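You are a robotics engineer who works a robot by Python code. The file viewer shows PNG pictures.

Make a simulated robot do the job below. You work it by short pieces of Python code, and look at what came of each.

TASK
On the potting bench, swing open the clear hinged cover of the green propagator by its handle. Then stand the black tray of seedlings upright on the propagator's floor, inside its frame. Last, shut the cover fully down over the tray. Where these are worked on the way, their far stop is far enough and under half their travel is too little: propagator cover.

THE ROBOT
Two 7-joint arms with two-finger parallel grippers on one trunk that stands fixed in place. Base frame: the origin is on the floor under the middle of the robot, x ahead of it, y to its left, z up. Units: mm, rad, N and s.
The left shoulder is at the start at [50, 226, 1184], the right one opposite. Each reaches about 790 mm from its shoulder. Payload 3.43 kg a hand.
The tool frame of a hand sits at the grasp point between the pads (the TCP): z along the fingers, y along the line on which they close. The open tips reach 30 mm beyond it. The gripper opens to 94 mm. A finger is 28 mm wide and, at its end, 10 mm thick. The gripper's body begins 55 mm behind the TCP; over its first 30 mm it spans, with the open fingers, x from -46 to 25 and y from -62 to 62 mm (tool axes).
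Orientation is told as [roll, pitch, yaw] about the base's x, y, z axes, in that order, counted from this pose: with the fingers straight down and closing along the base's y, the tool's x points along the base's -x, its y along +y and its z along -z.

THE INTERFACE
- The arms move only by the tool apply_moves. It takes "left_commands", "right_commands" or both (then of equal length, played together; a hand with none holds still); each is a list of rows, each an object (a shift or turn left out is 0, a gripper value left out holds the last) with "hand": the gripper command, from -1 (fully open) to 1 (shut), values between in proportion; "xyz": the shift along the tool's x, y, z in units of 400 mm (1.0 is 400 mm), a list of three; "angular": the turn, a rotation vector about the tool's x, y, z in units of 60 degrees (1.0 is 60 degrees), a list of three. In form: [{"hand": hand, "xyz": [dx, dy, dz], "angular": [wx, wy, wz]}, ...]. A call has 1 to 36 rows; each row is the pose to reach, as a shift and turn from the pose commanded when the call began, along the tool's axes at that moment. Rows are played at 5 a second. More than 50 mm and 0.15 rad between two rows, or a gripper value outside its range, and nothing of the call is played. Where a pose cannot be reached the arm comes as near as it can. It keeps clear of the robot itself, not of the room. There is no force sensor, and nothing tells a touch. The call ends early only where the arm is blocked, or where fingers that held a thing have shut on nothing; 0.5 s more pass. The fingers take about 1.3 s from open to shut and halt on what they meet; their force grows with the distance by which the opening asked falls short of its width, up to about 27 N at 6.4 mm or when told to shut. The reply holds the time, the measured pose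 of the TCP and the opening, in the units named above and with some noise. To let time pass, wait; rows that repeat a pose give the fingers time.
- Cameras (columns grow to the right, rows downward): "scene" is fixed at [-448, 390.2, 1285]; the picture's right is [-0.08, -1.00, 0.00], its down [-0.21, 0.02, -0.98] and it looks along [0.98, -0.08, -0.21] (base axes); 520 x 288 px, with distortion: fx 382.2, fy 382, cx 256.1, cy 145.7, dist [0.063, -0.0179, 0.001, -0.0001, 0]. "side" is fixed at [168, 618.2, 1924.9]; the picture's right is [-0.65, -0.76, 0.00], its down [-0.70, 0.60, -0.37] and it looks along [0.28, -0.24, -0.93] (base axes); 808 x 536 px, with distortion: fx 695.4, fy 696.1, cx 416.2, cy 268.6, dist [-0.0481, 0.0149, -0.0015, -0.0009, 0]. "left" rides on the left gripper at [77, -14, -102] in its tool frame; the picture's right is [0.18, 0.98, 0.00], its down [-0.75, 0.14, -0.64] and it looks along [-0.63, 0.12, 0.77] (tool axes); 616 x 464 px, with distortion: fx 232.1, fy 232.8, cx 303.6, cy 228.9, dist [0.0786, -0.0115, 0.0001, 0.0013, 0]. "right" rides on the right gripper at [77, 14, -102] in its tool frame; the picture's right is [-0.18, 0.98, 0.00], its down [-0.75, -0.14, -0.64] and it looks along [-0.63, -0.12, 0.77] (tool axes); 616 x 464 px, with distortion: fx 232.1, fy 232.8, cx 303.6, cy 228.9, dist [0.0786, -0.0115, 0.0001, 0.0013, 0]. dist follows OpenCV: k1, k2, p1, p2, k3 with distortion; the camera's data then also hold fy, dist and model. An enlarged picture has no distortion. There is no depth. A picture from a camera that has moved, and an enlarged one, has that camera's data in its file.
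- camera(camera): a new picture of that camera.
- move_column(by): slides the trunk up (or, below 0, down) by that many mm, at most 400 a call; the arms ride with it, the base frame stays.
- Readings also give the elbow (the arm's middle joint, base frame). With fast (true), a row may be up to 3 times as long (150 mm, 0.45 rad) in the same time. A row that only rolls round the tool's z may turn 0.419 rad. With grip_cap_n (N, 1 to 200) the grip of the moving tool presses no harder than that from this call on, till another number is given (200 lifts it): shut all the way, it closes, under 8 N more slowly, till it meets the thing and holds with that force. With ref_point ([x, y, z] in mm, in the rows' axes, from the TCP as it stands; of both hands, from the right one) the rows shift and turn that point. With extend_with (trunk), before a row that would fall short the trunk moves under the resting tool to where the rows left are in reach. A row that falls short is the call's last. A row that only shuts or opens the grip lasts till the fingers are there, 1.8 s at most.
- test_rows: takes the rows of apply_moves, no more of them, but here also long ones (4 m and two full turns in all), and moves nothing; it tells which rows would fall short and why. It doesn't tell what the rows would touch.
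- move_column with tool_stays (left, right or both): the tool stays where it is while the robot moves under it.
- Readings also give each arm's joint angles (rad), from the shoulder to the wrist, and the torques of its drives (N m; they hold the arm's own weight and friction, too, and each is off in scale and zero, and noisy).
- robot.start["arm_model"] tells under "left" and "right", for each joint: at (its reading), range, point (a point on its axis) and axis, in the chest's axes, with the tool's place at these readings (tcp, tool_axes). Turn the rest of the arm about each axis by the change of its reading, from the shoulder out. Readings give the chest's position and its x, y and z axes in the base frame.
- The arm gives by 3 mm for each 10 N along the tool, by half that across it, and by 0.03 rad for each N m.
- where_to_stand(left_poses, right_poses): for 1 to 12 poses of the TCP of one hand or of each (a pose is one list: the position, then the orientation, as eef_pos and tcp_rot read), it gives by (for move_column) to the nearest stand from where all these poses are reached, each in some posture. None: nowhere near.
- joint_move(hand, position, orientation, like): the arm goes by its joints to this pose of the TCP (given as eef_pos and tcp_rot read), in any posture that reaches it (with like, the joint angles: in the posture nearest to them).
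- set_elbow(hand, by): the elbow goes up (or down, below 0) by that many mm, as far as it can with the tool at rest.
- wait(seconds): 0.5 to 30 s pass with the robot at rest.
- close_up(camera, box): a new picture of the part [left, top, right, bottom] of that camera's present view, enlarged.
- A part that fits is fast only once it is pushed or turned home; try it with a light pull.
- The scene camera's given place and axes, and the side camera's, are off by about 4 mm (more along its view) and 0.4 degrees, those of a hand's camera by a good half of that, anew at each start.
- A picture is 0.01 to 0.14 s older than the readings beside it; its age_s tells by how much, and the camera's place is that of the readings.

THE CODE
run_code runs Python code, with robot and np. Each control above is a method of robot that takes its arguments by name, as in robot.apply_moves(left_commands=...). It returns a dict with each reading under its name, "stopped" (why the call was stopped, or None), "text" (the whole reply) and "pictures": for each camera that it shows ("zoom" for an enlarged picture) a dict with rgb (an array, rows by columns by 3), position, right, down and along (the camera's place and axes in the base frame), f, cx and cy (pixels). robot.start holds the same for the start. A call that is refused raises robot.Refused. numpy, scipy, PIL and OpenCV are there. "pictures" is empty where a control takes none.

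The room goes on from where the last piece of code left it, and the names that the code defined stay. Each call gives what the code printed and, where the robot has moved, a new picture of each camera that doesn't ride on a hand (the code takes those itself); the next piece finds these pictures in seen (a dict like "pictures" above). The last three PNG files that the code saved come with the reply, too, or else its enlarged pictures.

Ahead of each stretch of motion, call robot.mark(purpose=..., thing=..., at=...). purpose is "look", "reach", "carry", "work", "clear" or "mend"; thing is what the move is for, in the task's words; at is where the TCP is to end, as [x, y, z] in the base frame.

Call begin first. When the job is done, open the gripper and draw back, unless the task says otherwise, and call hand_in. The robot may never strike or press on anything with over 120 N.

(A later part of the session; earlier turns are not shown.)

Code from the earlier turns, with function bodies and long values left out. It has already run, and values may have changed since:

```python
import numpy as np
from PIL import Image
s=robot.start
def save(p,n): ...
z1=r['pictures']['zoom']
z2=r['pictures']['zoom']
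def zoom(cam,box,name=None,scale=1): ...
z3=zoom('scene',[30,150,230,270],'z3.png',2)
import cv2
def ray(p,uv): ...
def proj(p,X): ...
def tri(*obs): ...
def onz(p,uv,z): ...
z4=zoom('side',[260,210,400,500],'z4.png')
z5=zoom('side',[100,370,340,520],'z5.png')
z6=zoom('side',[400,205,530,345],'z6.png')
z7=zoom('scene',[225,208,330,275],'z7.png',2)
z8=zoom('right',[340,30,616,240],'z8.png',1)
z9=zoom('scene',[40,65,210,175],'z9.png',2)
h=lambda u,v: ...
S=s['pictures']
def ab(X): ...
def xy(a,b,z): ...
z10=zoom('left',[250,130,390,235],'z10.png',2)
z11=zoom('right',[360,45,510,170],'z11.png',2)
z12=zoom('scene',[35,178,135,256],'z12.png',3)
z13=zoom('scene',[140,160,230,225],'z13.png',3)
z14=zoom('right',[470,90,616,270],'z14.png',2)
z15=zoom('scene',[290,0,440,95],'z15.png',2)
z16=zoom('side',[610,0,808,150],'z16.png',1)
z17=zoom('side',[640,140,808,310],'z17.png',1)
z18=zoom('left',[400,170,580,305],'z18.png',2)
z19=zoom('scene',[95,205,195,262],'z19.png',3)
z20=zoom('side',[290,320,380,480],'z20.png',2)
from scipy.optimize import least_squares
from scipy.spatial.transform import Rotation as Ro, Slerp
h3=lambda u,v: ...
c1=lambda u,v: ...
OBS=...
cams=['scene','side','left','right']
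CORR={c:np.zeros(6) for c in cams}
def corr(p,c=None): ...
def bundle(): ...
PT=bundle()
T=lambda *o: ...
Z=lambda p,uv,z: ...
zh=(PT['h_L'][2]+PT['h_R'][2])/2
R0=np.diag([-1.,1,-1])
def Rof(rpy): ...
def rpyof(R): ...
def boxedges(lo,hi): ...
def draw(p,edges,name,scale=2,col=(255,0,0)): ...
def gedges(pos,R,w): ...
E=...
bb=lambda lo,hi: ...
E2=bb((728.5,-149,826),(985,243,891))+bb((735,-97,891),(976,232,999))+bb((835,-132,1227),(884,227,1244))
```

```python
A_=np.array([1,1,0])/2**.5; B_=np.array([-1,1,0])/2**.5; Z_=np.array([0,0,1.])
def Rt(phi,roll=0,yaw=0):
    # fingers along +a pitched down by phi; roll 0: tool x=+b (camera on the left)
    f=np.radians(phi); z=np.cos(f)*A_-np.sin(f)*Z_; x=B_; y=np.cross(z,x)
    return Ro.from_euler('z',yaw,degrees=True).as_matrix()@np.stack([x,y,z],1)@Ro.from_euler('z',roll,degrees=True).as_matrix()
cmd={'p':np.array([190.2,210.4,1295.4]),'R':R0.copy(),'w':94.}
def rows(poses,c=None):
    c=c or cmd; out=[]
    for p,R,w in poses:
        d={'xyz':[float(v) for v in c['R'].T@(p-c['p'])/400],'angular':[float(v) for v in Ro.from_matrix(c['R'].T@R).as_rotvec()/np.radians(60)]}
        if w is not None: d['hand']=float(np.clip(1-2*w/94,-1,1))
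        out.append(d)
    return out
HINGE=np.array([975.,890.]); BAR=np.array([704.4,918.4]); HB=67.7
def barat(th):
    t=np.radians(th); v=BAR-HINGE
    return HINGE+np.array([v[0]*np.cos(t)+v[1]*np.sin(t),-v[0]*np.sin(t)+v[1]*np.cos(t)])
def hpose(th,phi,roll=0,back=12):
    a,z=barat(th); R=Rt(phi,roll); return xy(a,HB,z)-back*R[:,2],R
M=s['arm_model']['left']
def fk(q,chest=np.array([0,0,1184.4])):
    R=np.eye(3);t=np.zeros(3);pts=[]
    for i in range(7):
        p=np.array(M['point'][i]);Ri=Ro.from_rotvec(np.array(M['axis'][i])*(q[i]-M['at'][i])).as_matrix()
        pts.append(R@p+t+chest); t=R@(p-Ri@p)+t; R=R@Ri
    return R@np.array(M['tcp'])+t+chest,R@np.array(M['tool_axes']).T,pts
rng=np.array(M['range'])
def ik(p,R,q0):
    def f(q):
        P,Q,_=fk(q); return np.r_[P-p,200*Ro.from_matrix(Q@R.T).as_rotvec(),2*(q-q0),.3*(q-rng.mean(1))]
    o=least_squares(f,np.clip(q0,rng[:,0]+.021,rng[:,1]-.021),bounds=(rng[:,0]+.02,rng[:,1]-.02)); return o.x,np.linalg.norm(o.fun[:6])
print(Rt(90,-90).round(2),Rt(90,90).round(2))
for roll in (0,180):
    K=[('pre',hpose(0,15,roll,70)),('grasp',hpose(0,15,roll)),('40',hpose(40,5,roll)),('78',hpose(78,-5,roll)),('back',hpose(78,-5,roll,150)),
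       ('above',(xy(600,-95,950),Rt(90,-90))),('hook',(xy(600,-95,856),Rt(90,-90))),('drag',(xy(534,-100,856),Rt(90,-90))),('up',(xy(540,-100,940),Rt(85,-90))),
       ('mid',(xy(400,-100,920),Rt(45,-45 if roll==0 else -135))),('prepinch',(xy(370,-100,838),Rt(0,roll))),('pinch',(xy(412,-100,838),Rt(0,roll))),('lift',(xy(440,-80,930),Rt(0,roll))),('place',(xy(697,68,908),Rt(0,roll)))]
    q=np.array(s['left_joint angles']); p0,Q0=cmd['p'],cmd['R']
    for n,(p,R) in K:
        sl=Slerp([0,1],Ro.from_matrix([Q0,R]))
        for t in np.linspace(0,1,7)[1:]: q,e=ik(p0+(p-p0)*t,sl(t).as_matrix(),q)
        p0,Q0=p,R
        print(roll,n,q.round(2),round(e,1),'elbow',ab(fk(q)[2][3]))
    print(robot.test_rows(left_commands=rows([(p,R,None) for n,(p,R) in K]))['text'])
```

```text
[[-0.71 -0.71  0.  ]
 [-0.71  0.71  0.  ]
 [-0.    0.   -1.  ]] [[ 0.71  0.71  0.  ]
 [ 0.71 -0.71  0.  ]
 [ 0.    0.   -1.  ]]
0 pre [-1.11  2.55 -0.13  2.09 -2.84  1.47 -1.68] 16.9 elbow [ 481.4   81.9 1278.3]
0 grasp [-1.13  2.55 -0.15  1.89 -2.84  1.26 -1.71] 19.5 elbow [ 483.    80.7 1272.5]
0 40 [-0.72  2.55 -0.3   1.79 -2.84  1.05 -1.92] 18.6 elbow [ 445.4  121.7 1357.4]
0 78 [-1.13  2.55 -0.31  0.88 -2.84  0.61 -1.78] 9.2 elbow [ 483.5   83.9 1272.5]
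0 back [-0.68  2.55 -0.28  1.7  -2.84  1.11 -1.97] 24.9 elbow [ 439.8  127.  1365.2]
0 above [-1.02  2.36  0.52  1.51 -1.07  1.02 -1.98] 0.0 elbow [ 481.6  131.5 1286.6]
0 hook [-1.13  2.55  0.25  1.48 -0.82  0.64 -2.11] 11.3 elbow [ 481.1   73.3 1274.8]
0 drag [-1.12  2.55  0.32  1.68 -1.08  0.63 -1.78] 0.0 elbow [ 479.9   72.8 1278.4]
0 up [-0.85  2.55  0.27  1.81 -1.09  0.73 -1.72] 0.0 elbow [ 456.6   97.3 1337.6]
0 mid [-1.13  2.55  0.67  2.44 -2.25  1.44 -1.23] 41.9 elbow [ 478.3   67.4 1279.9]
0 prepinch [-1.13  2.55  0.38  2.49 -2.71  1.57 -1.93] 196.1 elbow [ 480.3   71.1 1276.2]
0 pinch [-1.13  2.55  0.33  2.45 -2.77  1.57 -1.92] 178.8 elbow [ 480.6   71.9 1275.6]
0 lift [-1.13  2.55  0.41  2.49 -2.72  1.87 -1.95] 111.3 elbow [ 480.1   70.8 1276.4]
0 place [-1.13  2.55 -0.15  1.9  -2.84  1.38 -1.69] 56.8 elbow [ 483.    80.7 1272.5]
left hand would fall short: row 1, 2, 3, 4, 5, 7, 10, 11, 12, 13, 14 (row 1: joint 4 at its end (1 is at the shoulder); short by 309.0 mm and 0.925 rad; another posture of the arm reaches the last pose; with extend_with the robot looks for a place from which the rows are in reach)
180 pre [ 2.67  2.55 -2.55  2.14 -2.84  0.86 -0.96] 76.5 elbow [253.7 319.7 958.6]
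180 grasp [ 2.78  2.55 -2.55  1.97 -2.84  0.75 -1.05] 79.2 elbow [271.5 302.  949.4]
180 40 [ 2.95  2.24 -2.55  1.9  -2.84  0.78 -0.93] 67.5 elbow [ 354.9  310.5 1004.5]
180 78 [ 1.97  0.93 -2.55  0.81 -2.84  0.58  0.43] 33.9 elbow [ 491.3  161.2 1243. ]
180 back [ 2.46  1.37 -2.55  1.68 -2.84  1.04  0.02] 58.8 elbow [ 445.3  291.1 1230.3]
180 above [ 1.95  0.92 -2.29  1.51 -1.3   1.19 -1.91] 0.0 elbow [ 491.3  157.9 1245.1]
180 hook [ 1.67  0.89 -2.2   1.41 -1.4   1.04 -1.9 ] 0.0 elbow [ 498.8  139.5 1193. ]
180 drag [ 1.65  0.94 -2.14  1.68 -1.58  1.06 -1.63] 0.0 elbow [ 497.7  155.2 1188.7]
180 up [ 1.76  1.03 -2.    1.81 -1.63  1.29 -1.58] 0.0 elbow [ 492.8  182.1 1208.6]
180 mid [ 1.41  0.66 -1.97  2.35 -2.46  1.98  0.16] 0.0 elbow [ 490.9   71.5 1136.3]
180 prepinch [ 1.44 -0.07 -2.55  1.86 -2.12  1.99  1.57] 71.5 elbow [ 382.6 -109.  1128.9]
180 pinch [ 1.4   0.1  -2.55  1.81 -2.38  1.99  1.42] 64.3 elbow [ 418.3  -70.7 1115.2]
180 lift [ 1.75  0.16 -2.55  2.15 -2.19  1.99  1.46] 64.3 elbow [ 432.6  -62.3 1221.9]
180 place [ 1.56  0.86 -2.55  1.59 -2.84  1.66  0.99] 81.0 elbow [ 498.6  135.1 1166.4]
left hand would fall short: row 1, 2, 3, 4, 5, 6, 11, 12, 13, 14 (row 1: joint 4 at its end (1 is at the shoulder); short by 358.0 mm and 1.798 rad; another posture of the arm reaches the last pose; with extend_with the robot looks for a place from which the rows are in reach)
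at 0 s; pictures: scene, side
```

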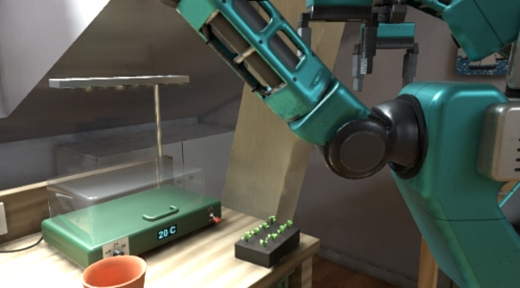

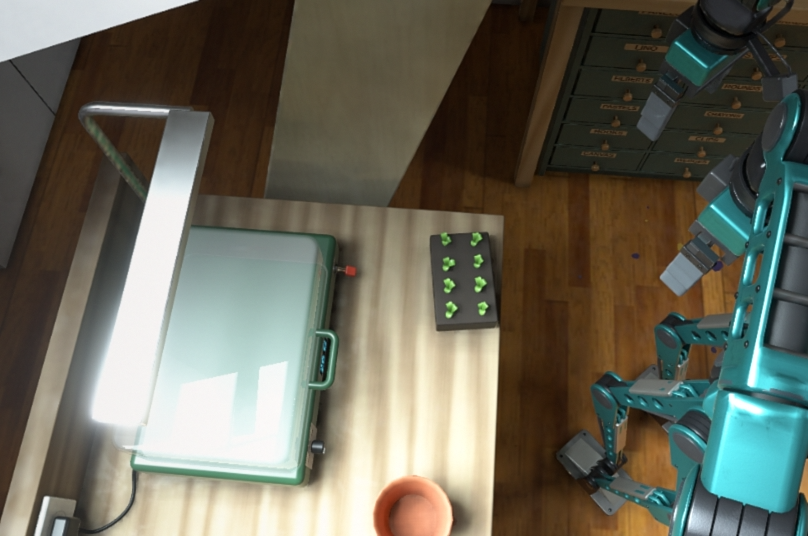

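```python
def route(r1,r2,r3):
    return [('pre',hpose(0,15,r1,70)),('grasp',hpose(0,15,r1)),('40',hpose(40,5,r1)),('78',hpose(78,-5,r1)),('back',hpose(78,-5,r1,150)),
       ('above',(xy(600,-95,950),Rt(90,r2))),('hook',(xy(600,-95,856),Rt(90,r2))),('drag',(xy(534,-100,856),Rt(90,r2))),('up',(xy(540,-100,940),Rt(85,r2))),
       ('mid',(xy(400,-100,920),Rt(45,(r2+r3)/2))),('prepinch',(xy(370,-100,838),Rt(0,r3))),('pinch',(xy(412,-100,838),Rt(0,r3))),('lift',(xy(440,-80,930),Rt(0,r3))),('place',(xy(697,68,908),Rt(0,r3)))]
for r in [(0,-90,0),(0,90,0),(180,270,180),(180,90,180)]:
  K=route(*r)
  for seed in ([.3,.7,0,1.6,1.5,.5,0],[.3,.7,0,1.6,-1.5,-.5,0],[.3,.7,0,1.6,-1.5,.5,0],[.3,.7,0,1.6,1.5,-.5,0])[:2]:
    q=np.array(seed); p0,Q0=K[0][1]
    for i in range(8): q,e=ik(p0,Q0,q)
    print('---',r,seed)
    for n,(p,R) in K:
        sl=Slerp([0,1],Ro.from_matrix([Q0,R]))
        for t in np.linspace(0,1,5)[1:]: q,e=ik(p0+(p-p0)*t,sl(t).as_matrix(),q)
        p0,Q0=p,R
        print(n,q.round(2),round(e,1),'elbow',ab(fk(q)[2][3]))
```

```text
0.91 -0.44 -0.43 -0.54] 0.0 elbow [ 475.3  162.3 1072.2]
back [ 0.23  0.96  0.13  1.72 -0.33 -0.87 -0.48] 0.0 elbow [ 413.3  260.  1021.5]
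above [ 0.99 -0.28  0.85  1.51 -0.92 -1.99 -0.09] 0.0 elbow [ 326.  -104.6 1032.1]
hook [ 0.84 -0.27  0.89  1.41 -0.78 -1.79 -0.01] 0.0 elbow [310.1 -84.2 994.7]
drag [ 0.64 -0.38  0.71  1.68 -0.71 -1.91  0.04] 0.0 elbow [252.4 -76.2 962.5]
up [ 0.73 -0.38  0.63  1.79 -0.81 -1.99 -0.02] 13.8 elbow [266.3 -91.7 981.9]
mid [-0.17 -0.2  -0.37  2.35 -0.92 -1.67 -0.1 ] 0.0 elbow [124.7  99.2 889.2]
prepinch [-0.24  0.16 -0.76  1.75 -1.62 -1.56  0.1 ] 0.0 elbow [178.4 190.4 887.7]
pinch [-0.19  0.22 -0.7   1.75 -1.54 -1.51  0.1 ] 0.0 elbow [203.  189.9 887.2]
lift [-0.2   0.31 -0.62  2.11 -1.43 -1.49 -0.19] 0.0 elbow [222.5 211.1 893.9]
place [-0.21  0.8  -0.09  1.72 -0.93 -0.97  0.21] 0.0 elbow [330.5 295.1 972.1]
--- (0, 90, 0) [0.3, 0.7, 0, 1.6, 1.5, 0.5, 0]
pre [-0.32  0.47  0.26  2.11 -0.49 -0.97 -0.55] 0.0 elbow [249.5 271.2 923.5]
grasp [-0.19  0.55  0.24  1.88 -0.45 -0.88 -0.51] 0.0 elbow [289.4 259.2 928.4]
40 [ 0.13  0.83  0.23  1.8  -0.22 -0.95 -0.64] 0.0 elbow [387.7 253.7 987.5]
78 [ 0.89  0.8  -0.05  0.91 -0.44 -0.41 -0.65] 0.0 elbow [ 473.7  151.7 1065.3]
back [ 0.26  0.85  0.2   1.72 -0.33 -0.84 -0.62] 0.0 elbow [407.6 239.3 999.5]
above [ 0.84  0.82 -0.58  1.51  1.04 -1.91 -2.  ] 0.0 elbow [ 467.8  153.5 1052.7]
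hook [ 0.71  0.79 -0.64  1.41  0.97 -1.68 -2.04] 0.0 elbow [ 452.1  159.  1025.2]
drag [ 0.61  0.82 -0.66  1.68  0.98 -1.71 -1.83] 0.0 elbow [ 442.5  178.5 1015.8]
up [ 0.75  0.87 -0.65  1.81  1.03 -1.87 -1.76] 0.0 elbow [ 460.8  175.4 1045.2]
mid [ 1.39  0.67 -1.95  2.35  0.66 -1.99  0.14] 0.1 elbow [ 490.5   74.5 1131.1]
prepinch [ 1.44 -0.07 -2.55  1.86  1.02 -1.99  1.57] 71.5 elbow [ 382.7 -108.9 1128.9]
pinch [ 1.4   0.1  -2.55  1.81  0.76 -1.99  1.42] 64.3 elbow [ 418.4  -70.6 1115.1]
lift [ 1.75  0.16 -2.55  2.15  0.96 -1.99  1.46] 64.3 elbow [ 432.6  -62.3 1221.9]
place [ 0.43  1.27 -1.18  1.72 -0.61 -1.37  0.65] 0.0 elbow [ 433.   288.2 1089.2]
--- (0, 90, 0) [0.3, 0.7, 0, 1.6, -1.5, -0.5, 0]
pre [-0.37  0.67  0.16  2.11 -0.49 -1.07 -0.33] 0.0 elbow [283.2 306.6 957.3]
grasp [-0.23  0.72  0.13  1.88 -0.45 -0.96 -0.31] 0.0 elbow [315.4 289.2 958.7]
40 [ 0.08  0.98  0.14  1.8  -0.21 -0.99 -0.46] 0.0 elbow [ 397.9  279.2 1018.7]
78 [ 0.89  0.85 -0.16  0.91 -0.44 -0.43 -0.54] 0.0 elbow [ 475.3  162.3 1072.2]
back [ 0.23  0.96  0.13  1.72 -0.33 -0.87 -0.48] 0.0 elbow [ 413.3  260.  1021.5]
above [ 0.85  0.83 -0.61  1.51  1.06 -1.89 -1.99] 0.0 elbow [ 469.4  155.7 1056.6]
hook [ 0.72  0.8  -0.67  1.41  0.99 -1.67 -2.03] 0.0 elbow [ 453.9  160.3 1028.5]
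drag [ 0.62  0.83 -0.69  1.68  1.   -1.7  -1.82] 0.0 elbow [ 444.7  179.5 1019.4]
up [ 0.76  0.88 -0.67  1.81  1.05 -1.86 -1.75] 0.0 elbow [ 462.3  176.7 1048.6]
mid [ 1.39  0.67 -1.95  2.35  0.66 -1.99  0.14] 0.1 elbow [ 490.5   74.5 1131.1]
prepinch [ 1.44 -0.07 -2.55  1.86  1.02 -1.99  1.57] 71.5 elbow [ 382.7 -108.9 1128.9]
pinch [ 1.4   0.1  -2.55  1.81  0.76 -1.99  1.42] 64.3 elbow [ 418.4  -70.6 1115.1]
lift [ 1.75  0.16 -2.55  2.15  0.96 -1.99  1.46] 64.3 elbow [ 432.6  -62.3 1221.9]
place [ 0.43  1.27 -1.18  1.72 -0.61 -1.37  0.65] 0.0 elbow [ 433.   288.2 1089.2]
--- (180, 270, 180) [0.3, 0.7, 0, 1.6, 1.5, 0.5, 0]
pre [-0.37  0.66  0.17  2.11  2.65  1.06 -0.34] 0.0 elbow [280.6 304.4 954.5]
grasp [-0.22  0.7   0.14  1.88  2.69  0.95 -0.33] 0.0 elbow [312.6 286.6 955.4]
40 [ 0.21  0.61  0.33  1.8   2.84  0.9  -0.87] 6.9 elbow [372.  201.3 949.1]
78 [ 0.89  0.76  0.03  0.91  2.71  0.39 -0.75] 0.0 elbow [ 472.5  142.9 1060.8]
back [ 0.28  0.79  0.25  1.72  2.81  0.81 -0.71] 0.0 elbow [403.9 224.2 987. ]
above [-0.92  2.55  0.24  1.51  2.38 -0.85  1.  ] 0.0 elbow [ 463.7   91.  1323.5]
hook [-1.13  2.55  0.25  1.48  2.32 -0.64  1.03] 11.3 elbow [ 481.1   73.3 1274.8]
drag [-1.12  2.55  0.32  1.68  2.06 -0.63  1.37] 0.0 elbow [ 479.9   72.9 1278.4]
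up [-0.86  2.52  0.3   1.81  2.01 -0.75  1.44] 0.0 elbow [ 459.5  102.7 1333.3]
mid [-1.13  2.38  0.79  2.35  1.05 -1.38  2.98] 83.3 elbow [ 487.1  114.2 1269.1]
prepinch [-0.28  0.11 -0.7   1.87 -1.57 -1.5   2.98] 37.8 elbow [160.9 187.4 888.5]
pinch [-0.31  0.04 -0.5   1.87 -1.57 -1.28  2.98] 35.0 elbow [142.3 178.2 889.4]
lift [-0.31  0.12 -0.47  2.11 -1.54 -1.26  2.93] 0.0 elbow [160.9 198.2 891. ]
place [-0.16  0.35  0.29  1.72 -1.06 -0.57  2.98] 0.0 elbow [254.2 219.2 901.3]
--- (180, 270, 180) [0.3, 0.7, 0, 1.6, -1.5, -0.5, 0]
pre [ 0.03  1.43 -0.71  2.11 -0.31 -1.39 -2.7 ] 0.0 elbow [ 418.3  323.2 1128.2]
grasp [ 0.13  1.35 -0.71  1.88 -0.3  -1.21 -2.75] 0.0 elbow [ 420.4  313.4 1106.9]
40 [ 0.57  1.49 -0.77  1.8  -0.12 -1.08 -2.98] 0.1 elbow [ 431.8  313.6 1158.5]
78 [ 1.33  1.12 -1.31  0.91 -0.32 -0.57 -2.95] 0.0 elbow [ 486.1  207.5 1154.1]
back [ 1.17  1.48 -1.32  1.72 -0.24 -1.04 -2.93] 0.0 elbow [ 438.9  305.7 1171.4]
above [-0.92  2.55  0.23  1.51 -0.76  0.85 -2.14] 0.0 elbow [ 463.7   91.  1323.4]
hook [-1.13  2.55  0.25  1.48 -0.82  0.64 -2.11] 11.3 elbow [ 481.1   73.3 1274.8]
drag [-1.12  2.55  0.32  1.68 -1.08  0.63 -1.78] 0.0 elbow [ 479.9   72.8 1278.4]
up [-0.85  2.55  0.27  1.81 -1.09  0.73 -1.72] 0.0 elbow [ 456.6   97.3 1337.6]
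mid [-1.13  2.55  0.67  2.44 -2.25  1.44  0.34] 41.9 elbow [ 478.3   67.4 1279.9]
prepinch [-1.13  2.55  0.38  2.49 -2.71  1.57  1.21] 196.1 elbow [ 480.3   71.1 1276.2]
pinch [-1.13  2.55  0.33  2.45 -2.77  1.57  1.22] 178.8 elbow [ 480.6   71.9 1275.6]
lift [-1.13  2.55  0.41  2.49 -2.72  1.87  1.19] 111.3 elbow [ 480.1   70.8 1276.4]
place [-1.13  2.55 -0.15  1.9  -2.84  1.38  1.46] 56.8 elbow [ 483.    80.7 1272.5]
--- (180, 90, 180) [0.3, 0.7, 0, 1.6, 1.5, 0.5, 0]
pre [-0.37  0.66  0.17  2.11  2.65  1.06 -0.34] 0.0 elbow [280.6 304.4 954.5]
grasp [-0.22  0.7   0.14  1.88  2.69  0.95 -0.33] 0.0 elbow [312.6 286.6 955.4]
40 [ 0.21  0.61  0.33  1.8   2.84  0.9  -0.87] 6.9 elbow [372.  201.3 949.1]
78 [ 0.89  0.76  0.03  0.91  2.71  0.39 -0.75] 0.0 elbow [ 472.5  142.9 1060.8]
back [ 0.28  0.79  0.25  1.72  2.81  0.81 -0.71] 0.0 elbow [403.9 224.2 987. ]
above [ 0.99 -0.28  0.85  1.51  2.22  1.99 -0.09] 0.0 elbow [ 325.9 -104.7 1032.2]
hook [ 0.89 -0.31  0.98  1.41  2.28  1.75 -0.05] 0.0 elbow [ 308.   -95.6 1006.6]
drag [ 0.64 -0.38  0.71  1.68  2.43  1.91  0.04] 0.0 elbow [252.4 -76.2 962.5]
up [ 0.73 -0.38  0.63  1.79  2.33  1.99 -0.02] 13.9 elbow [266.3 -91.6 981.8]
mid [-0.18 -0.23 -0.36  2.35  2.21  1.65 -0.11] 0.0 elbow [117.2  95.6 891.4]
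prepinch [-0.29  0.11 -0.69  1.76  1.46  1.49  0.11] 0.0 elbow [158.5 189.4 889.2]
pinch [-0.26  0.12 -0.58  1.75  1.5   1.38  0.1 ] 0.0 elbow [167.6 185.4 887.4]
lift [-0.31  0.14 -0.48  2.11  1.61  1.28 -0.21] 0.0 elbow [164.7 199.3 890.9]
place [-0.21  0.58  0.1   1.72  2.13  0.78  0.04] 0.0 elbow [291.4 267.2 933.6]
--- (180, 90, 180) [0.3, 0.7, 0, 1.6, -1.5, -0.5, 0]
pre [ 0.03  1.43 -0.71  2.11 -0.31 -1.39 -2.7 ] 0.0 elbow [ 418.3  323.2 1128.2]
grasp [ 0.13  1.35 -0.71  1.88 -0.3  -1.21 -2.75] 0.0 elbow [ 420.4  313.4 1106.9]
40 [ 0.57  1.49 -0.77  1.8  -0.12 -1.08 -2.98] 0.1 elbow [ 431.8  313.6 1158.5]
78 [ 1.33  1.12 -1.31  0.91 -0.32 -0.57 -2.95] 0.0 elbow [ 486.1  207.5 1154.1]
back [ 1.17  1.48 -1.32  1.72 -0.24 -1.04 -2.93] 0.0 elbow [ 438.9  305.7 1171.4]
above [ 0.9   0.87 -0.7   1.51  1.13 -1.84 -1.96] 0.0 elbow [ 474.3  162.  1069.6]
hook [ 0.76  0.83 -0.76  1.41  1.05 -1.63 -2.01] 0.0 elbow [ 459.7  164.  1039.6]
drag [ 0.67  0.87 -0.77  1.68  1.04 -1.66 -1.8 ] 0.0 elbow [ 451.4  182.5 1031.2]
up [ 0.81  0.91 -0.74  1.81  1.09 -1.82 -1.73] 0.0 elbow [ 466.8  180.6 1059.6]
mid [ 1.39  0.67 -1.95  2.35  0.66 -1.99 -1.43] 0.1 elbow [ 490.5   74.3 1131.3]
prepinch [ 1.44 -0.07 -2.55  1.86  1.02 -1.99 -1.58] 71.5 elbow [ 382.7 -108.9 1128.9]
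pinch [ 1.4   0.1  -2.55  1.81  0.76 -1.99 -1.72] 64.3 elbow [ 418.4  -70.6 1115.1]
lift [ 1.75  0.16 -2.55  2.15  0.96 -1.99 -1.68] 64.3 elbow [ 432.6  -62.3 1221.9]
place [ 0.46  1.27 -1.21  1.72 -0.61 -1.38 -2.49] 0.0 elbow [ 434.3  287.3 1090.9]
at 0 s; pictures: none, as the robot has not moved
```

```python
pA,RA=xy(600,HB,965),Rt(20)
qA,e=ik(pA,RA,np.array([-.3,1.0,-.1,2.1,-.4,-1.2,0.])); print(qA.round(2),e)
q0=np.array(s['left_joint angles'])
for t in np.linspace(0,1,11):
    P,Q,pts=fk(q0+(qA-q0)*t); u=(pA-cmd['p'])/np.linalg.norm(pA-cmd['p']); d=P-cmd['p']
    print(round(t,1),'tcp',ab(P),'wrist',ab(pts[5]),'elbow',ab(pts[3]),'off',round(np.linalg.norm(d-u*(d@u))))
K=route(0,-90,0)
print(robot.where_to_stand(left_poses=[[float(v) for v in np.r_[p,rpyof(R)]] for n,(p,R) in K if n not in('40','mid')])['text'])
```

```text
[-0.51  1.03  0.12  2.3  -0.28 -1.36 -0.09] 0.01906627784505957
0.0 tcp [ 283.1   14.2 1295.3] wrist [ 282.9   14.2 1485.3] elbow [ 330.7  291.9 1399.2] off 0
0.1 tcp [ 292.   -38.1 1283.8] wrist [ 335.6   18.  1460. ] elbow [ 362.5  297.4 1370.4] off 54
0.2 tcp [ 309.   -85.5 1286.8] wrist [ 382.5   21.8 1425.3] elbow [ 388.5  302.8 1337. ] off 103
0.3 tcp [ 341.7 -123.2 1296.3] wrist [ 421.8   25.9 1382.6] elbow [ 408.   308.4 1299.9] off 148
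0.4 tcp [ 391.8 -146.8 1301.8] wrist [ 452.1   30.6 1333.7] elbow [ 420.3  314.2 1260.3] off 187
0.5 tcp [ 455.5 -152.9 1292.7] wrist [ 472.2   36.  1280.6] elbow [ 425.1  320.3 1219.4] off 218
0.6 tcp [ 523.2 -139.8 1261.8] wrist [ 481.8   42.1 1225.7] elbow [ 422.1  326.7 1178.4] off 231
0.7 tcp [ 582.5 -107.7 1207.1] wrist [ 480.8   48.7 1171.1] elbow [ 411.5  333.2 1138.8] off 217
0.8 tcp [ 620.7  -59.1 1132.6] wrist [ 469.6   55.4 1119.1] elbow [ 393.5  339.5 1101.6] off 173
0.9 tcp [ 628.     1.5 1047.7] wrist [ 449.4   61.9 1071.5] elbow [ 368.8  345.3 1068. ] off 99
1.0 tcp [600.   67.7 965. ] wrist [ 421.5   67.7 1030. ] elbow [ 338.1  350.1 1039. ] off 0
by: 0.0
at 0 s; pictures: scene, side
```

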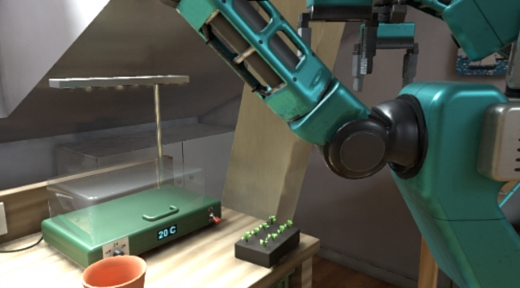

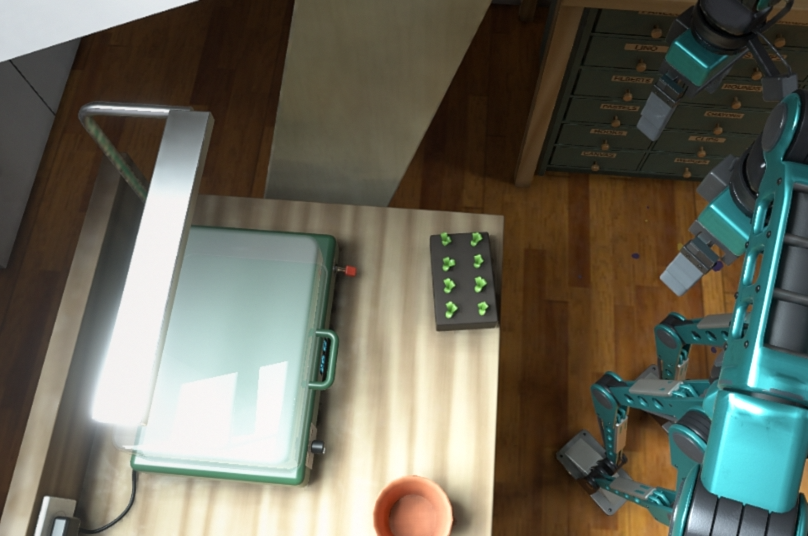

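```python
def line3(p1,u1,v1,p2,u2,v2):
    o,d1=ray(corr(p1),u1); _,d2=ray(corr(p1),v1); n=np.cross(d1,d2)
    out=[]
    for uv in(u2,v2):
        o2,d=ray(corr(p2),uv); out.append(ab(o2+d*((o-o2)@n)/(d@n)))
    return out
print(line3(S['side'],(389,205),(491,0),S['scene'],(283,205),(322,50)))
print(line3(S['side'],(389,205),(491,0),S['scene'],(297,205),(335,60)))
print(line3(S['side'],(267,195),(294,0),S['scene'],(223,200),(243,100)))
```

```text
[array([ 625.3, -309.2,  852.5]), array([ 505.9, -308.9, 1314.1])]
[array([ 610.3, -363.5,  840.4]), array([ 495.3, -360.6, 1288.6])]
[array([ 879.5, -299.5,  810.5]), array([ 785. , -304.9, 1166.8])]
at 0 s; pictures: none, as the robot has not moved
```

```python
fl=lambda v:[float(x) for x in v]
def rep(r):
    P=np.array(r['left_eef_pos']); R=Rof(r['left_tcp_rot'])
    print('t',r['clock'],'stopped',r['stopped'],'tcp',ab(P),'err',ab(P-cmd['p']),'rot err',Ro.from_matrix(cmd['R'].T@R).as_rotvec().round(3),'w',r['left_gripper_width'])
    print('  q',r['left_joint angles'],'tau',r['left_joint torques'],'elbow',ab(r['left_elbow']),'chest',r['chest position'][2])
pA,RA=xy(610,HB,955),Rt(18)
qA,e=ik(pA,RA,np.array([-.3,.9,0,2.1,-.4,-1.2,0.])); print(qA.round(2),ab(fk(qA)[2][3]))
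robot.mark(purpose='reach',thing='handle of the propagator cover',at=fl(hpose(0,15)[0]))
r=robot.joint_move(hand='left',position=fl(pA),orientation=fl(rpyof(RA)),like=fl(qA))
cmd.update(p=pA,R=RA); rep(r); print(r['text'])
def cam(c,name=None,scale=1):
    p=robot.camera(camera=c)['pictures'][c]; p['cam']=c
    if name: Image.fromarray(p['rgb']).resize((p['rgb'].shape[1]*scale,p['rgb'].shape[0]*scale),Image.LANCZOS).save(name)
    return p
def hedges(th,hinge=None):
    H=HINGE if hinge is None else hinge
    t=np.radians(th)
    def f(P):
        v=np.array([P[0],P[2]])-H; a,z=H+np.array([v[0]*np.cos(t)+v[1]*np.sin(t),-v[0]*np.sin(t)+v[1]*np.cos(t)]); return xy(a,P[1],z)
    E=boxedges((738,-94,890),(975,229,997))+[((735,27.7,918.4),(704.4,27.7,918.4)),((704.4,27.7,918.4),(704.4,107.7,918.4)),((704.4,107.7,918.4),(735,107.7,918.4))]
    return [(f(A),f(B)) for A,B in E]
L1=cam('left'); draw(L1,hedges(0),'o1.png',2)
```

```text
[-0.48  0.96  0.09  2.24 -0.36 -1.29 -0.11] [ 328.9  344.6 1022.6]
t 4.5 stopped None tcp [608.7  67.7 953.6] err [-1.3 -0.  -1.4] rot err [ 0.003  0.001 -0.   ] w 93.9
  q [-0.469, 0.932, 0.106, 2.246, -0.365, -1.288, -0.14] tau [3.03, 7.09, 5.3, 3.87, -0.91, 0.18, -0.06] elbow [ 321.8  342.3 1013.7] chest 1184.1
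clock: 4.5
left_eef_pos: [382.6, 478.3, 953.6]
left_tcp_rot: [1.254, 0.0, -0.784]
left_gripper_width: 93.9
left_joint angles: [-0.469, 0.932, 0.106, 2.246, -0.365, -1.288, -0.14]
left_joint torques: [3.03, 7.09, 5.3, 3.87, -0.91, 0.18, -0.06]
left_elbow: [-14.5, 469.6, 1013.7]
right_eef_pos: [340.4, 66.3, 1253.4]
right_tcp_rot: [0.0, 0.0, 0.001]
right_gripper_width: 94.1
right_joint angles: [2.042, -0.012, -1.23, 1.375, -1.138, 1.955, -1.588]
right_joint torques: [11.11, 2.3, 5.44, -1.47, 0.07, 0.03, -0.06]
right_elbow: [316.1, -203.2, 1326.9]
trunk travel left (down, up): [-212.0, 55.0]
chest position: [0.8, 0.0, 1184.1]
chest axes: [[1.0, 0.0, 0.0001], [0.0, 1.0, 0.0001], [-0.0001, -0.0001, 1.0]]
at 5 s; pictures: scene, side, o1.png
```

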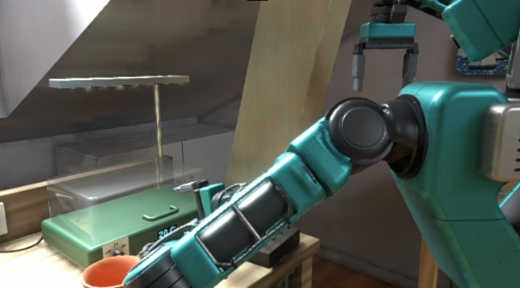

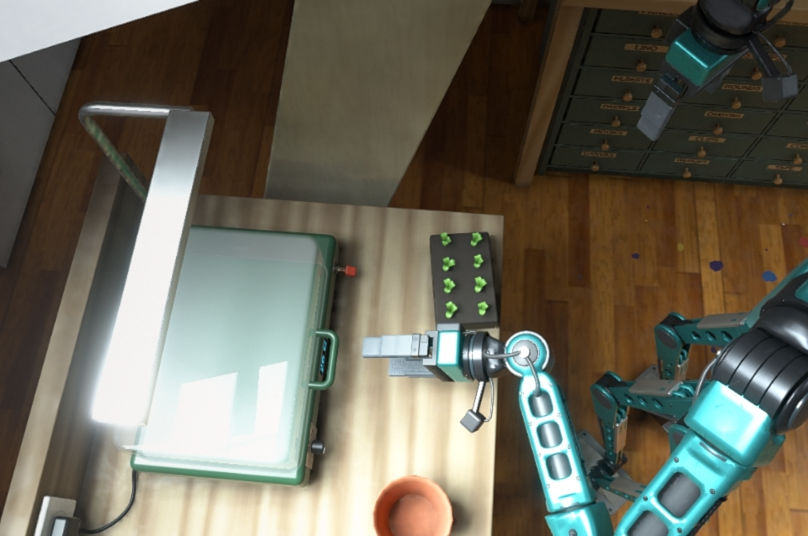

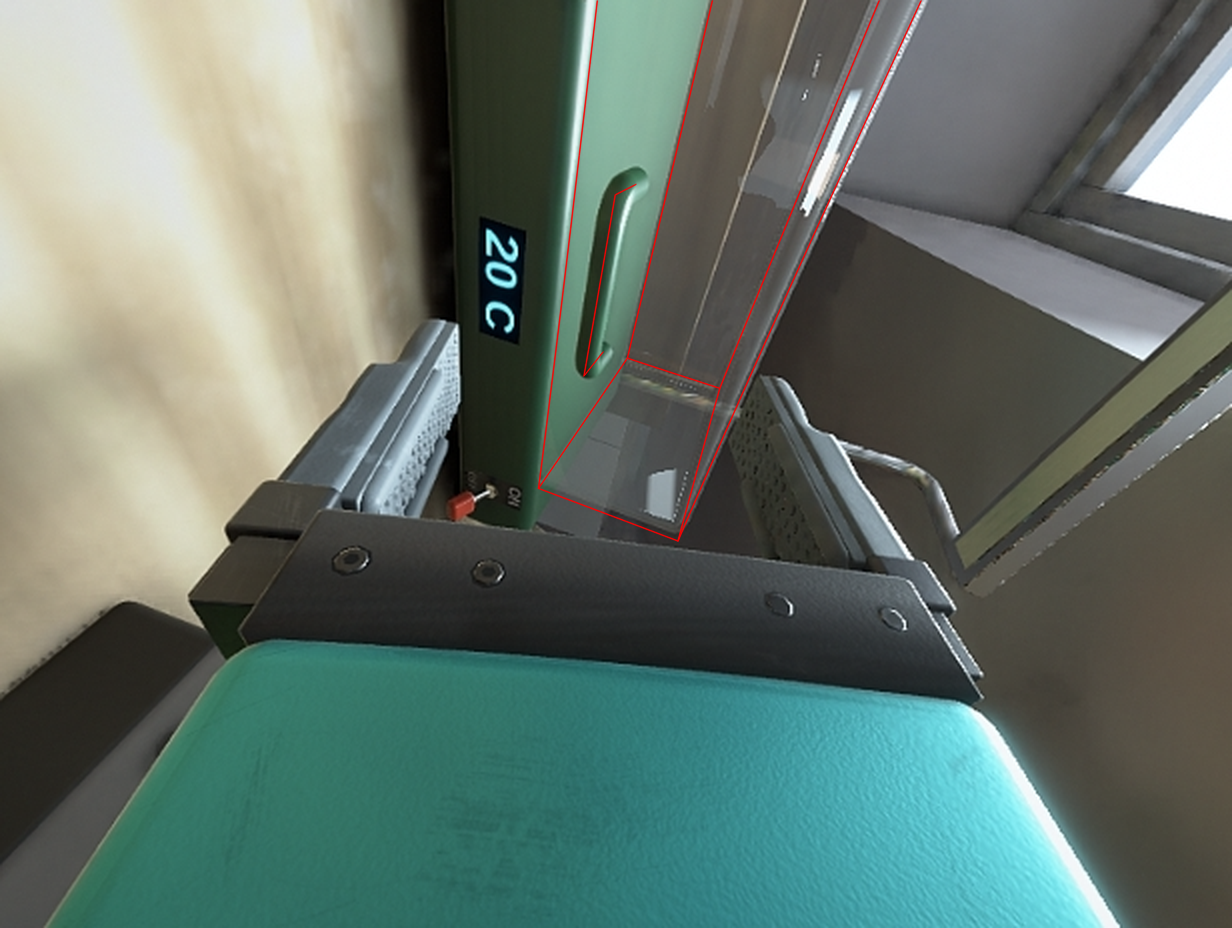

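```python
_zoom=zoom
def zoom(c,box,name=None,scale=1):
    z=_zoom(c,box,name,scale); z['cam']=c; return z
z21=zoom('left',[200,70,400,270],'z21.png',2)
phi=lambda th:15-20*th/78
print(robot.test_rows(left_commands=rows([hpose(t,phi(t))+(None,) for t in range(0,86,5)]))['text'])
z22=zoom('side',[350,300,600,450],'z22.png',1)
```

```text
every row is in reach
at 5 s; pictures: scene, side, z21.png, z22.png
```

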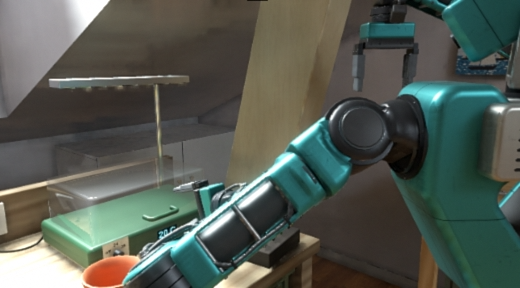

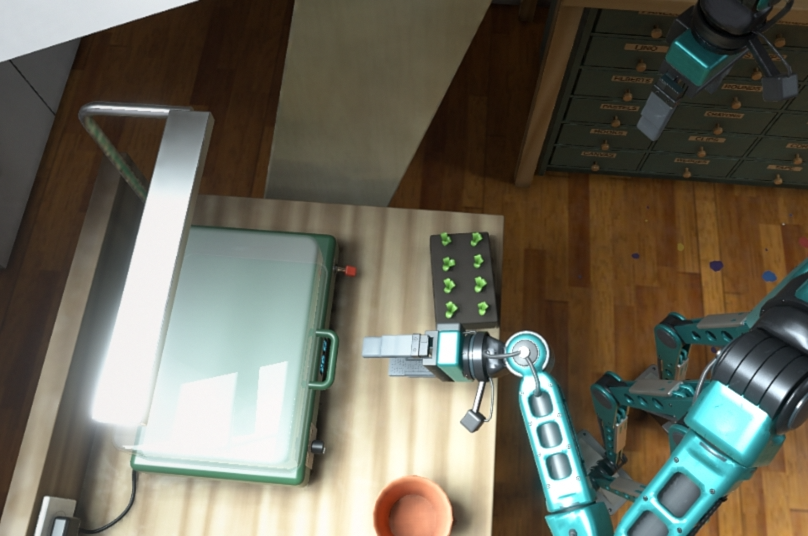

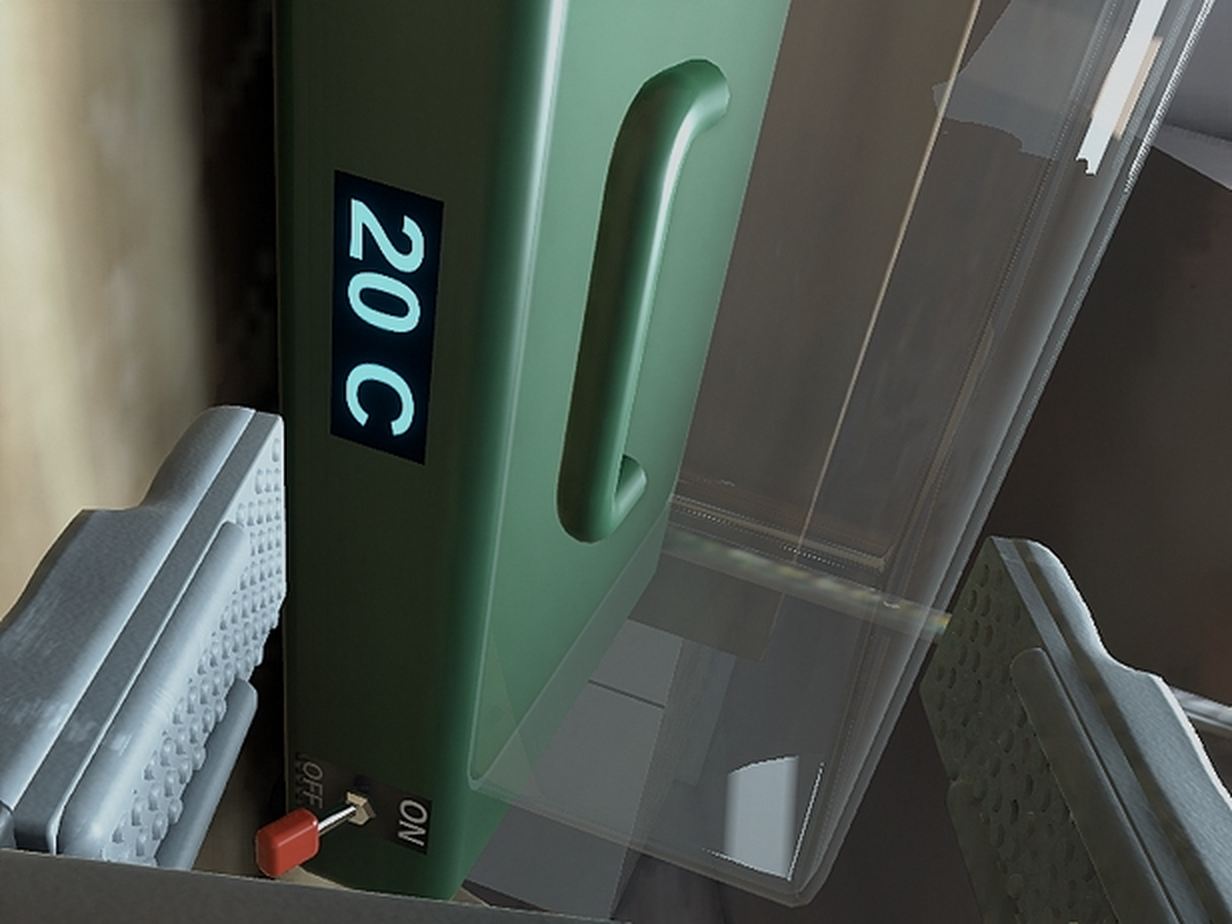

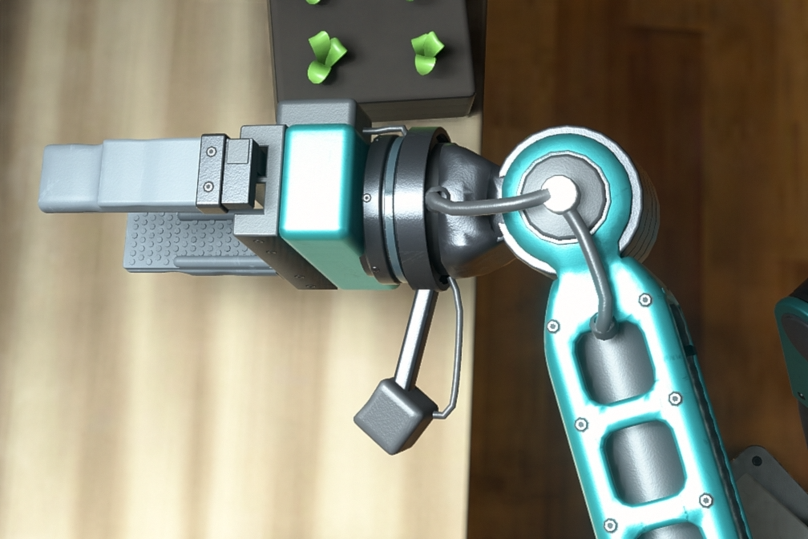

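```python
OBS['d_tl'].append((z21,h(443,201))); OBS['d_bl'].append((z21,h(335,169))); OBS['d_tr'].append((z21,h(425,465))); OBS['d_br'].append((z21,h(330,433)))
OBS['h_R'].append((z21,h(625,479))); OBS['h_L'].append((z21,h(698,92))); OBS['sw'].append((z21,h(287,843)))
PT=bundle()
zh=(PT['h_L'][2]+PT['h_R'][2])/2
print('bar',line3(z21,h(645,160),h(590,470),z20,h(808,160),h(780,370)))
print('floor back edge',line3(z21,h(790,5),h(672,490),z12,h3(600,383),h3(1400,155)))
print('floor back edge',line3(z21,h(790,5),h(672,490),z18,h(400,680),h(660,583)))
print('cover right bottom edge',line3(z21,h(500,762),h(665,505),z14,h(700,500),h(880,670)))
```

```text
scene [-2.3  1.6  2.3] [-0.36 -0.07  0.09]
side [-0.9 -0.6  6.1] [ 0.08 -0.28 -0.39]
left [-0.1  0.3 -2.8] [ 0.    0.13 -0.03]
right [-0.3 -0.3 -0.2] [ 0.01  0.06 -0.03]
rms 0.3470385593530662
t_nl [404.5 379.1 857.5] [554.1 -17.9 857.5]
t_nr [346.2 301.8 858.6] [458.2 -31.4 858.6]
t_fr [472.3 207.7 859.1] [ 480.8 -187.1  859.1]
t_fl [531.1 285.2 858. ] [ 577.3 -173.9  858. ]
b_nr [346.1 301.1 823.2] [457.6 -31.8 823.2]
b_nl [404.5 379.4 821.3] [554.3 -17.7 821.3]
bench [488.9 150.1 820.1] [ 451.8 -239.5  820.1]
lab_tl [359.6 668.8 889.8] [727.2 218.7 889.8]
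lab_tr [403.2 625.4 889.8] [727.3 157.1 889.8]
lab_bl [359.6 669.1 828.3] [727.4 218.8 828.3]
lab_br [403.4 625.5 827.7] [727.6 157.1 827.7]
d_tl [459.3 569.7 872.3] [727.6  78.1 872.3]
d_bl [459.9 569.7 847.6] [728.   77.6 847.6]
d_tr [501.8 527.8 872.3] [728.   18.4 872.3]
d_br [501.9 528.  847.5] [728.2  18.5 847.5]
h_L [442.8 596.3 919. ] [734.8 108.5 919. ]
h_R [498.9 539.5 919.3] [734.3  28.7 919.3]
sw [568.8 425.9 849.7] [ 703.3 -101.   849.7]
bar [array([703.9,  43.8, 919.4]), array([704. ,  91.4, 919.3])]
floor back edge [array([979. , 177.4, 888.5]), array([984.7, -49.5, 885.7])]
floor back edge [array([989.2, 120.6, 886.2]), array([982.2, 233.2, 888.4])]
cover right bottom edge [array([772.5, -97. , 890.8]), array([939.8, -95.9, 888.1])]
at 5 s; pictures: none, as the robot has not moved
```

```python
BAR=np.array([704.0,919.3]); HB=68.6
def ease(n,k=0.3):
    t=(np.arange(200*n)+.5)/(200*n); v=np.minimum(1,np.minimum(t,1-t)/k); c=np.cumsum(v)/v.sum(); return c[199::200]
def line(p,R,n,w=None,start=None):
    p0,Q0=start if start else (cmd['p'],cmd['R']); sl=Slerp([0,1],Ro.from_matrix([Q0,R]))
    return [(p0+(p-p0)*t,sl(min(t,1)).as_matrix(),w) for t in ease(n)]
def go(poses,**kw):
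    r=robot.apply_moves(left_commands=rows(poses),**kw)
    cmd.update(p=poses[-1][0],R=poses[-1][1]); rep(r)
    ex=[l for l in r['text'].split('\n') if not l.startswith(('clock','left_','right_','trunk travel','chest'))]
    if ex: print(ex)
    return r
pG,RG=hpose(0,15,0,11)
robot.mark(purpose='reach',thing='handle of the propagator cover',at=fl(pG))
r=go(line(pG,RG,7,36)+[(pG,RG,0)],grip_cap_n=10)
L2=zoom('left',[200,120,400,270],'z.png',1); draw(L2,hedges(0),'o1.png',2)
```

```text
t 10.8 stopped None tcp [693.4  68.6 922.8] err [ 0.  -0.   0.7] rot err [-0.     0.002 -0.004] w 11.7
  q [-0.25, 0.92, -0.003, 1.89, -0.417, -1.045, -0.089] tau [3.5, 7.85, 5.0, 3.65, -0.43, 0.03, -0.03] elbow [347.4 312.8 999.6] chest 1184.1
["left joints allow a turn about the tool's z of: [3.491, -2.793]"]
at 11 s; pictures: scene, side, z.png, o1.png
```

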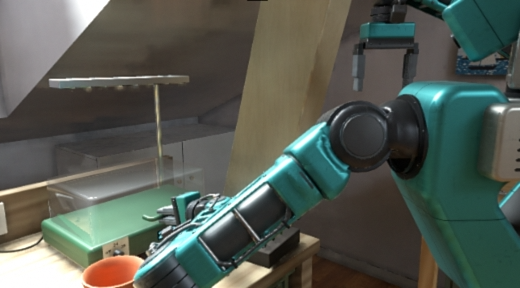

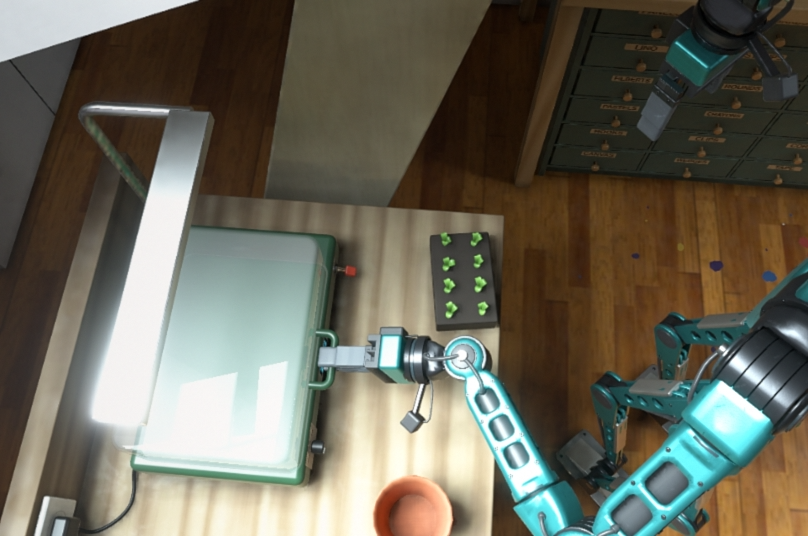

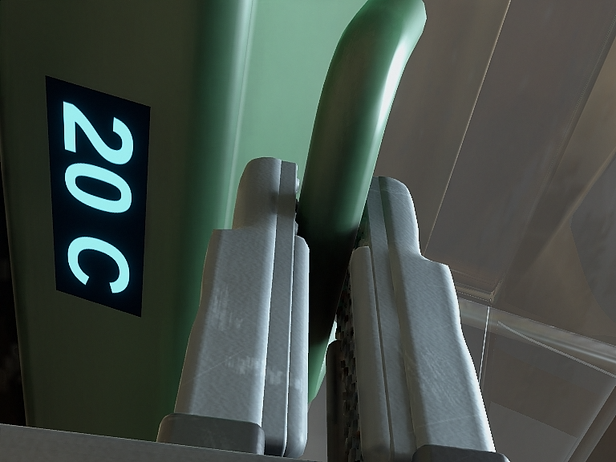

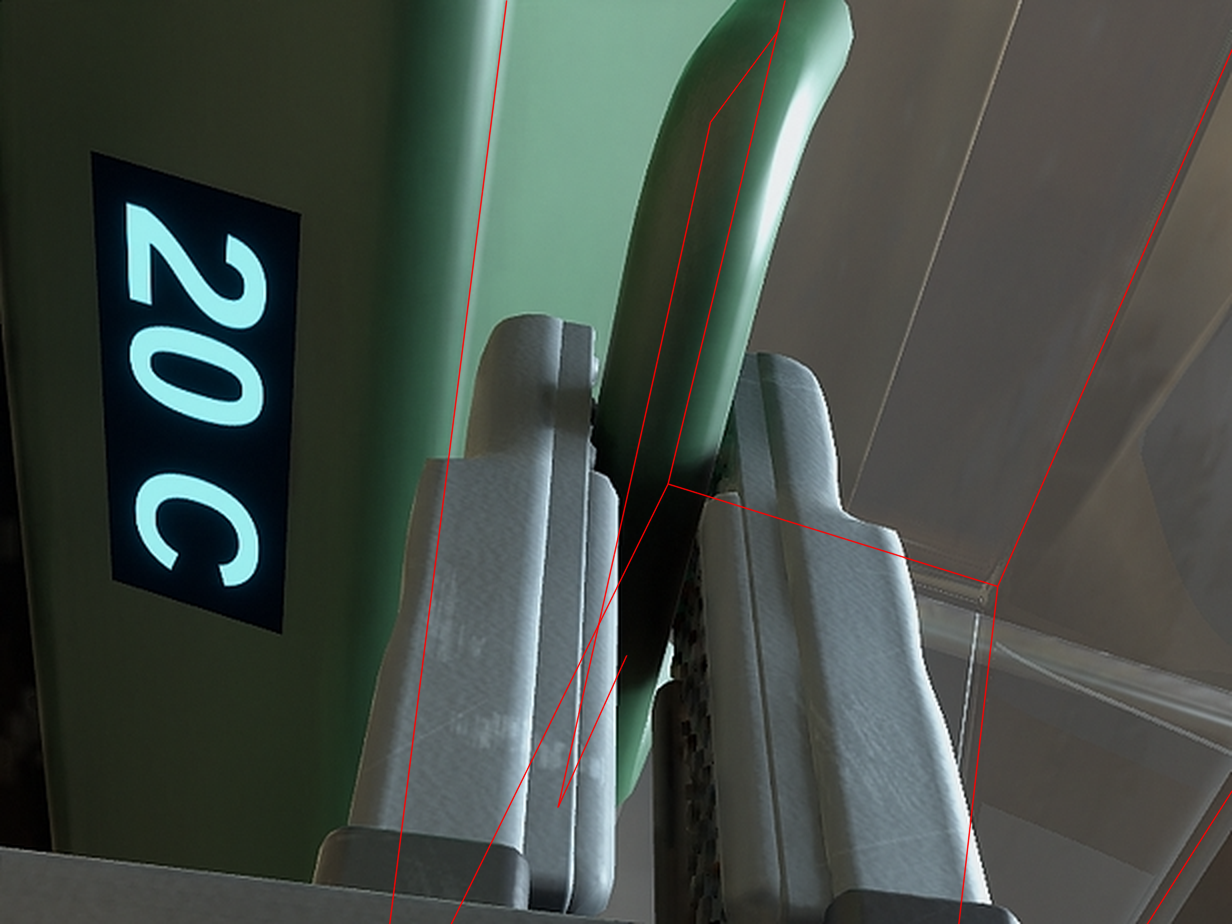

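```python
BACK=11
def arc(t0,t1,n,w=0): return [hpose(t0+(t1-t0)*u,phi(t0+(t1-t0)*u),0,BACK)+(w,) for u in ease(n)]
robot.mark(purpose='work',thing='propagator cover',at=fl(hpose(72,phi(72),0,BACK)[0]))
r=go(arc(0,7,4))
za=zoom('scene',[30,130,230,260]); draw(za,hedges(7),'o1.png',3)
zb=zoom('side',[270,310,390,400]); draw(zb,hedges(7),'o2.png',1)
L3=zoom('left',[200,120,400,270],'z.png',1)
```

```text
t 11.9 stopped None tcp [696.6  68.8 953.8] err [-2.3  0.2 -0.8] rot err [ 0.01  -0.002 -0.003] w 11.8
  q [-0.25, 0.962, 0.042, 1.936, -0.361, -1.075, -0.129] tau [5.48, 10.33, 7.8, 3.68, -1.47, 0.33, -0.02] elbow [ 357.2  314.3 1009.7] chest 1184.1
["left joints allow a turn about the tool's z of: [3.316, -3.142]"]
at 12 s; pictures: scene, side, o1.png, o2.png, z.png
```

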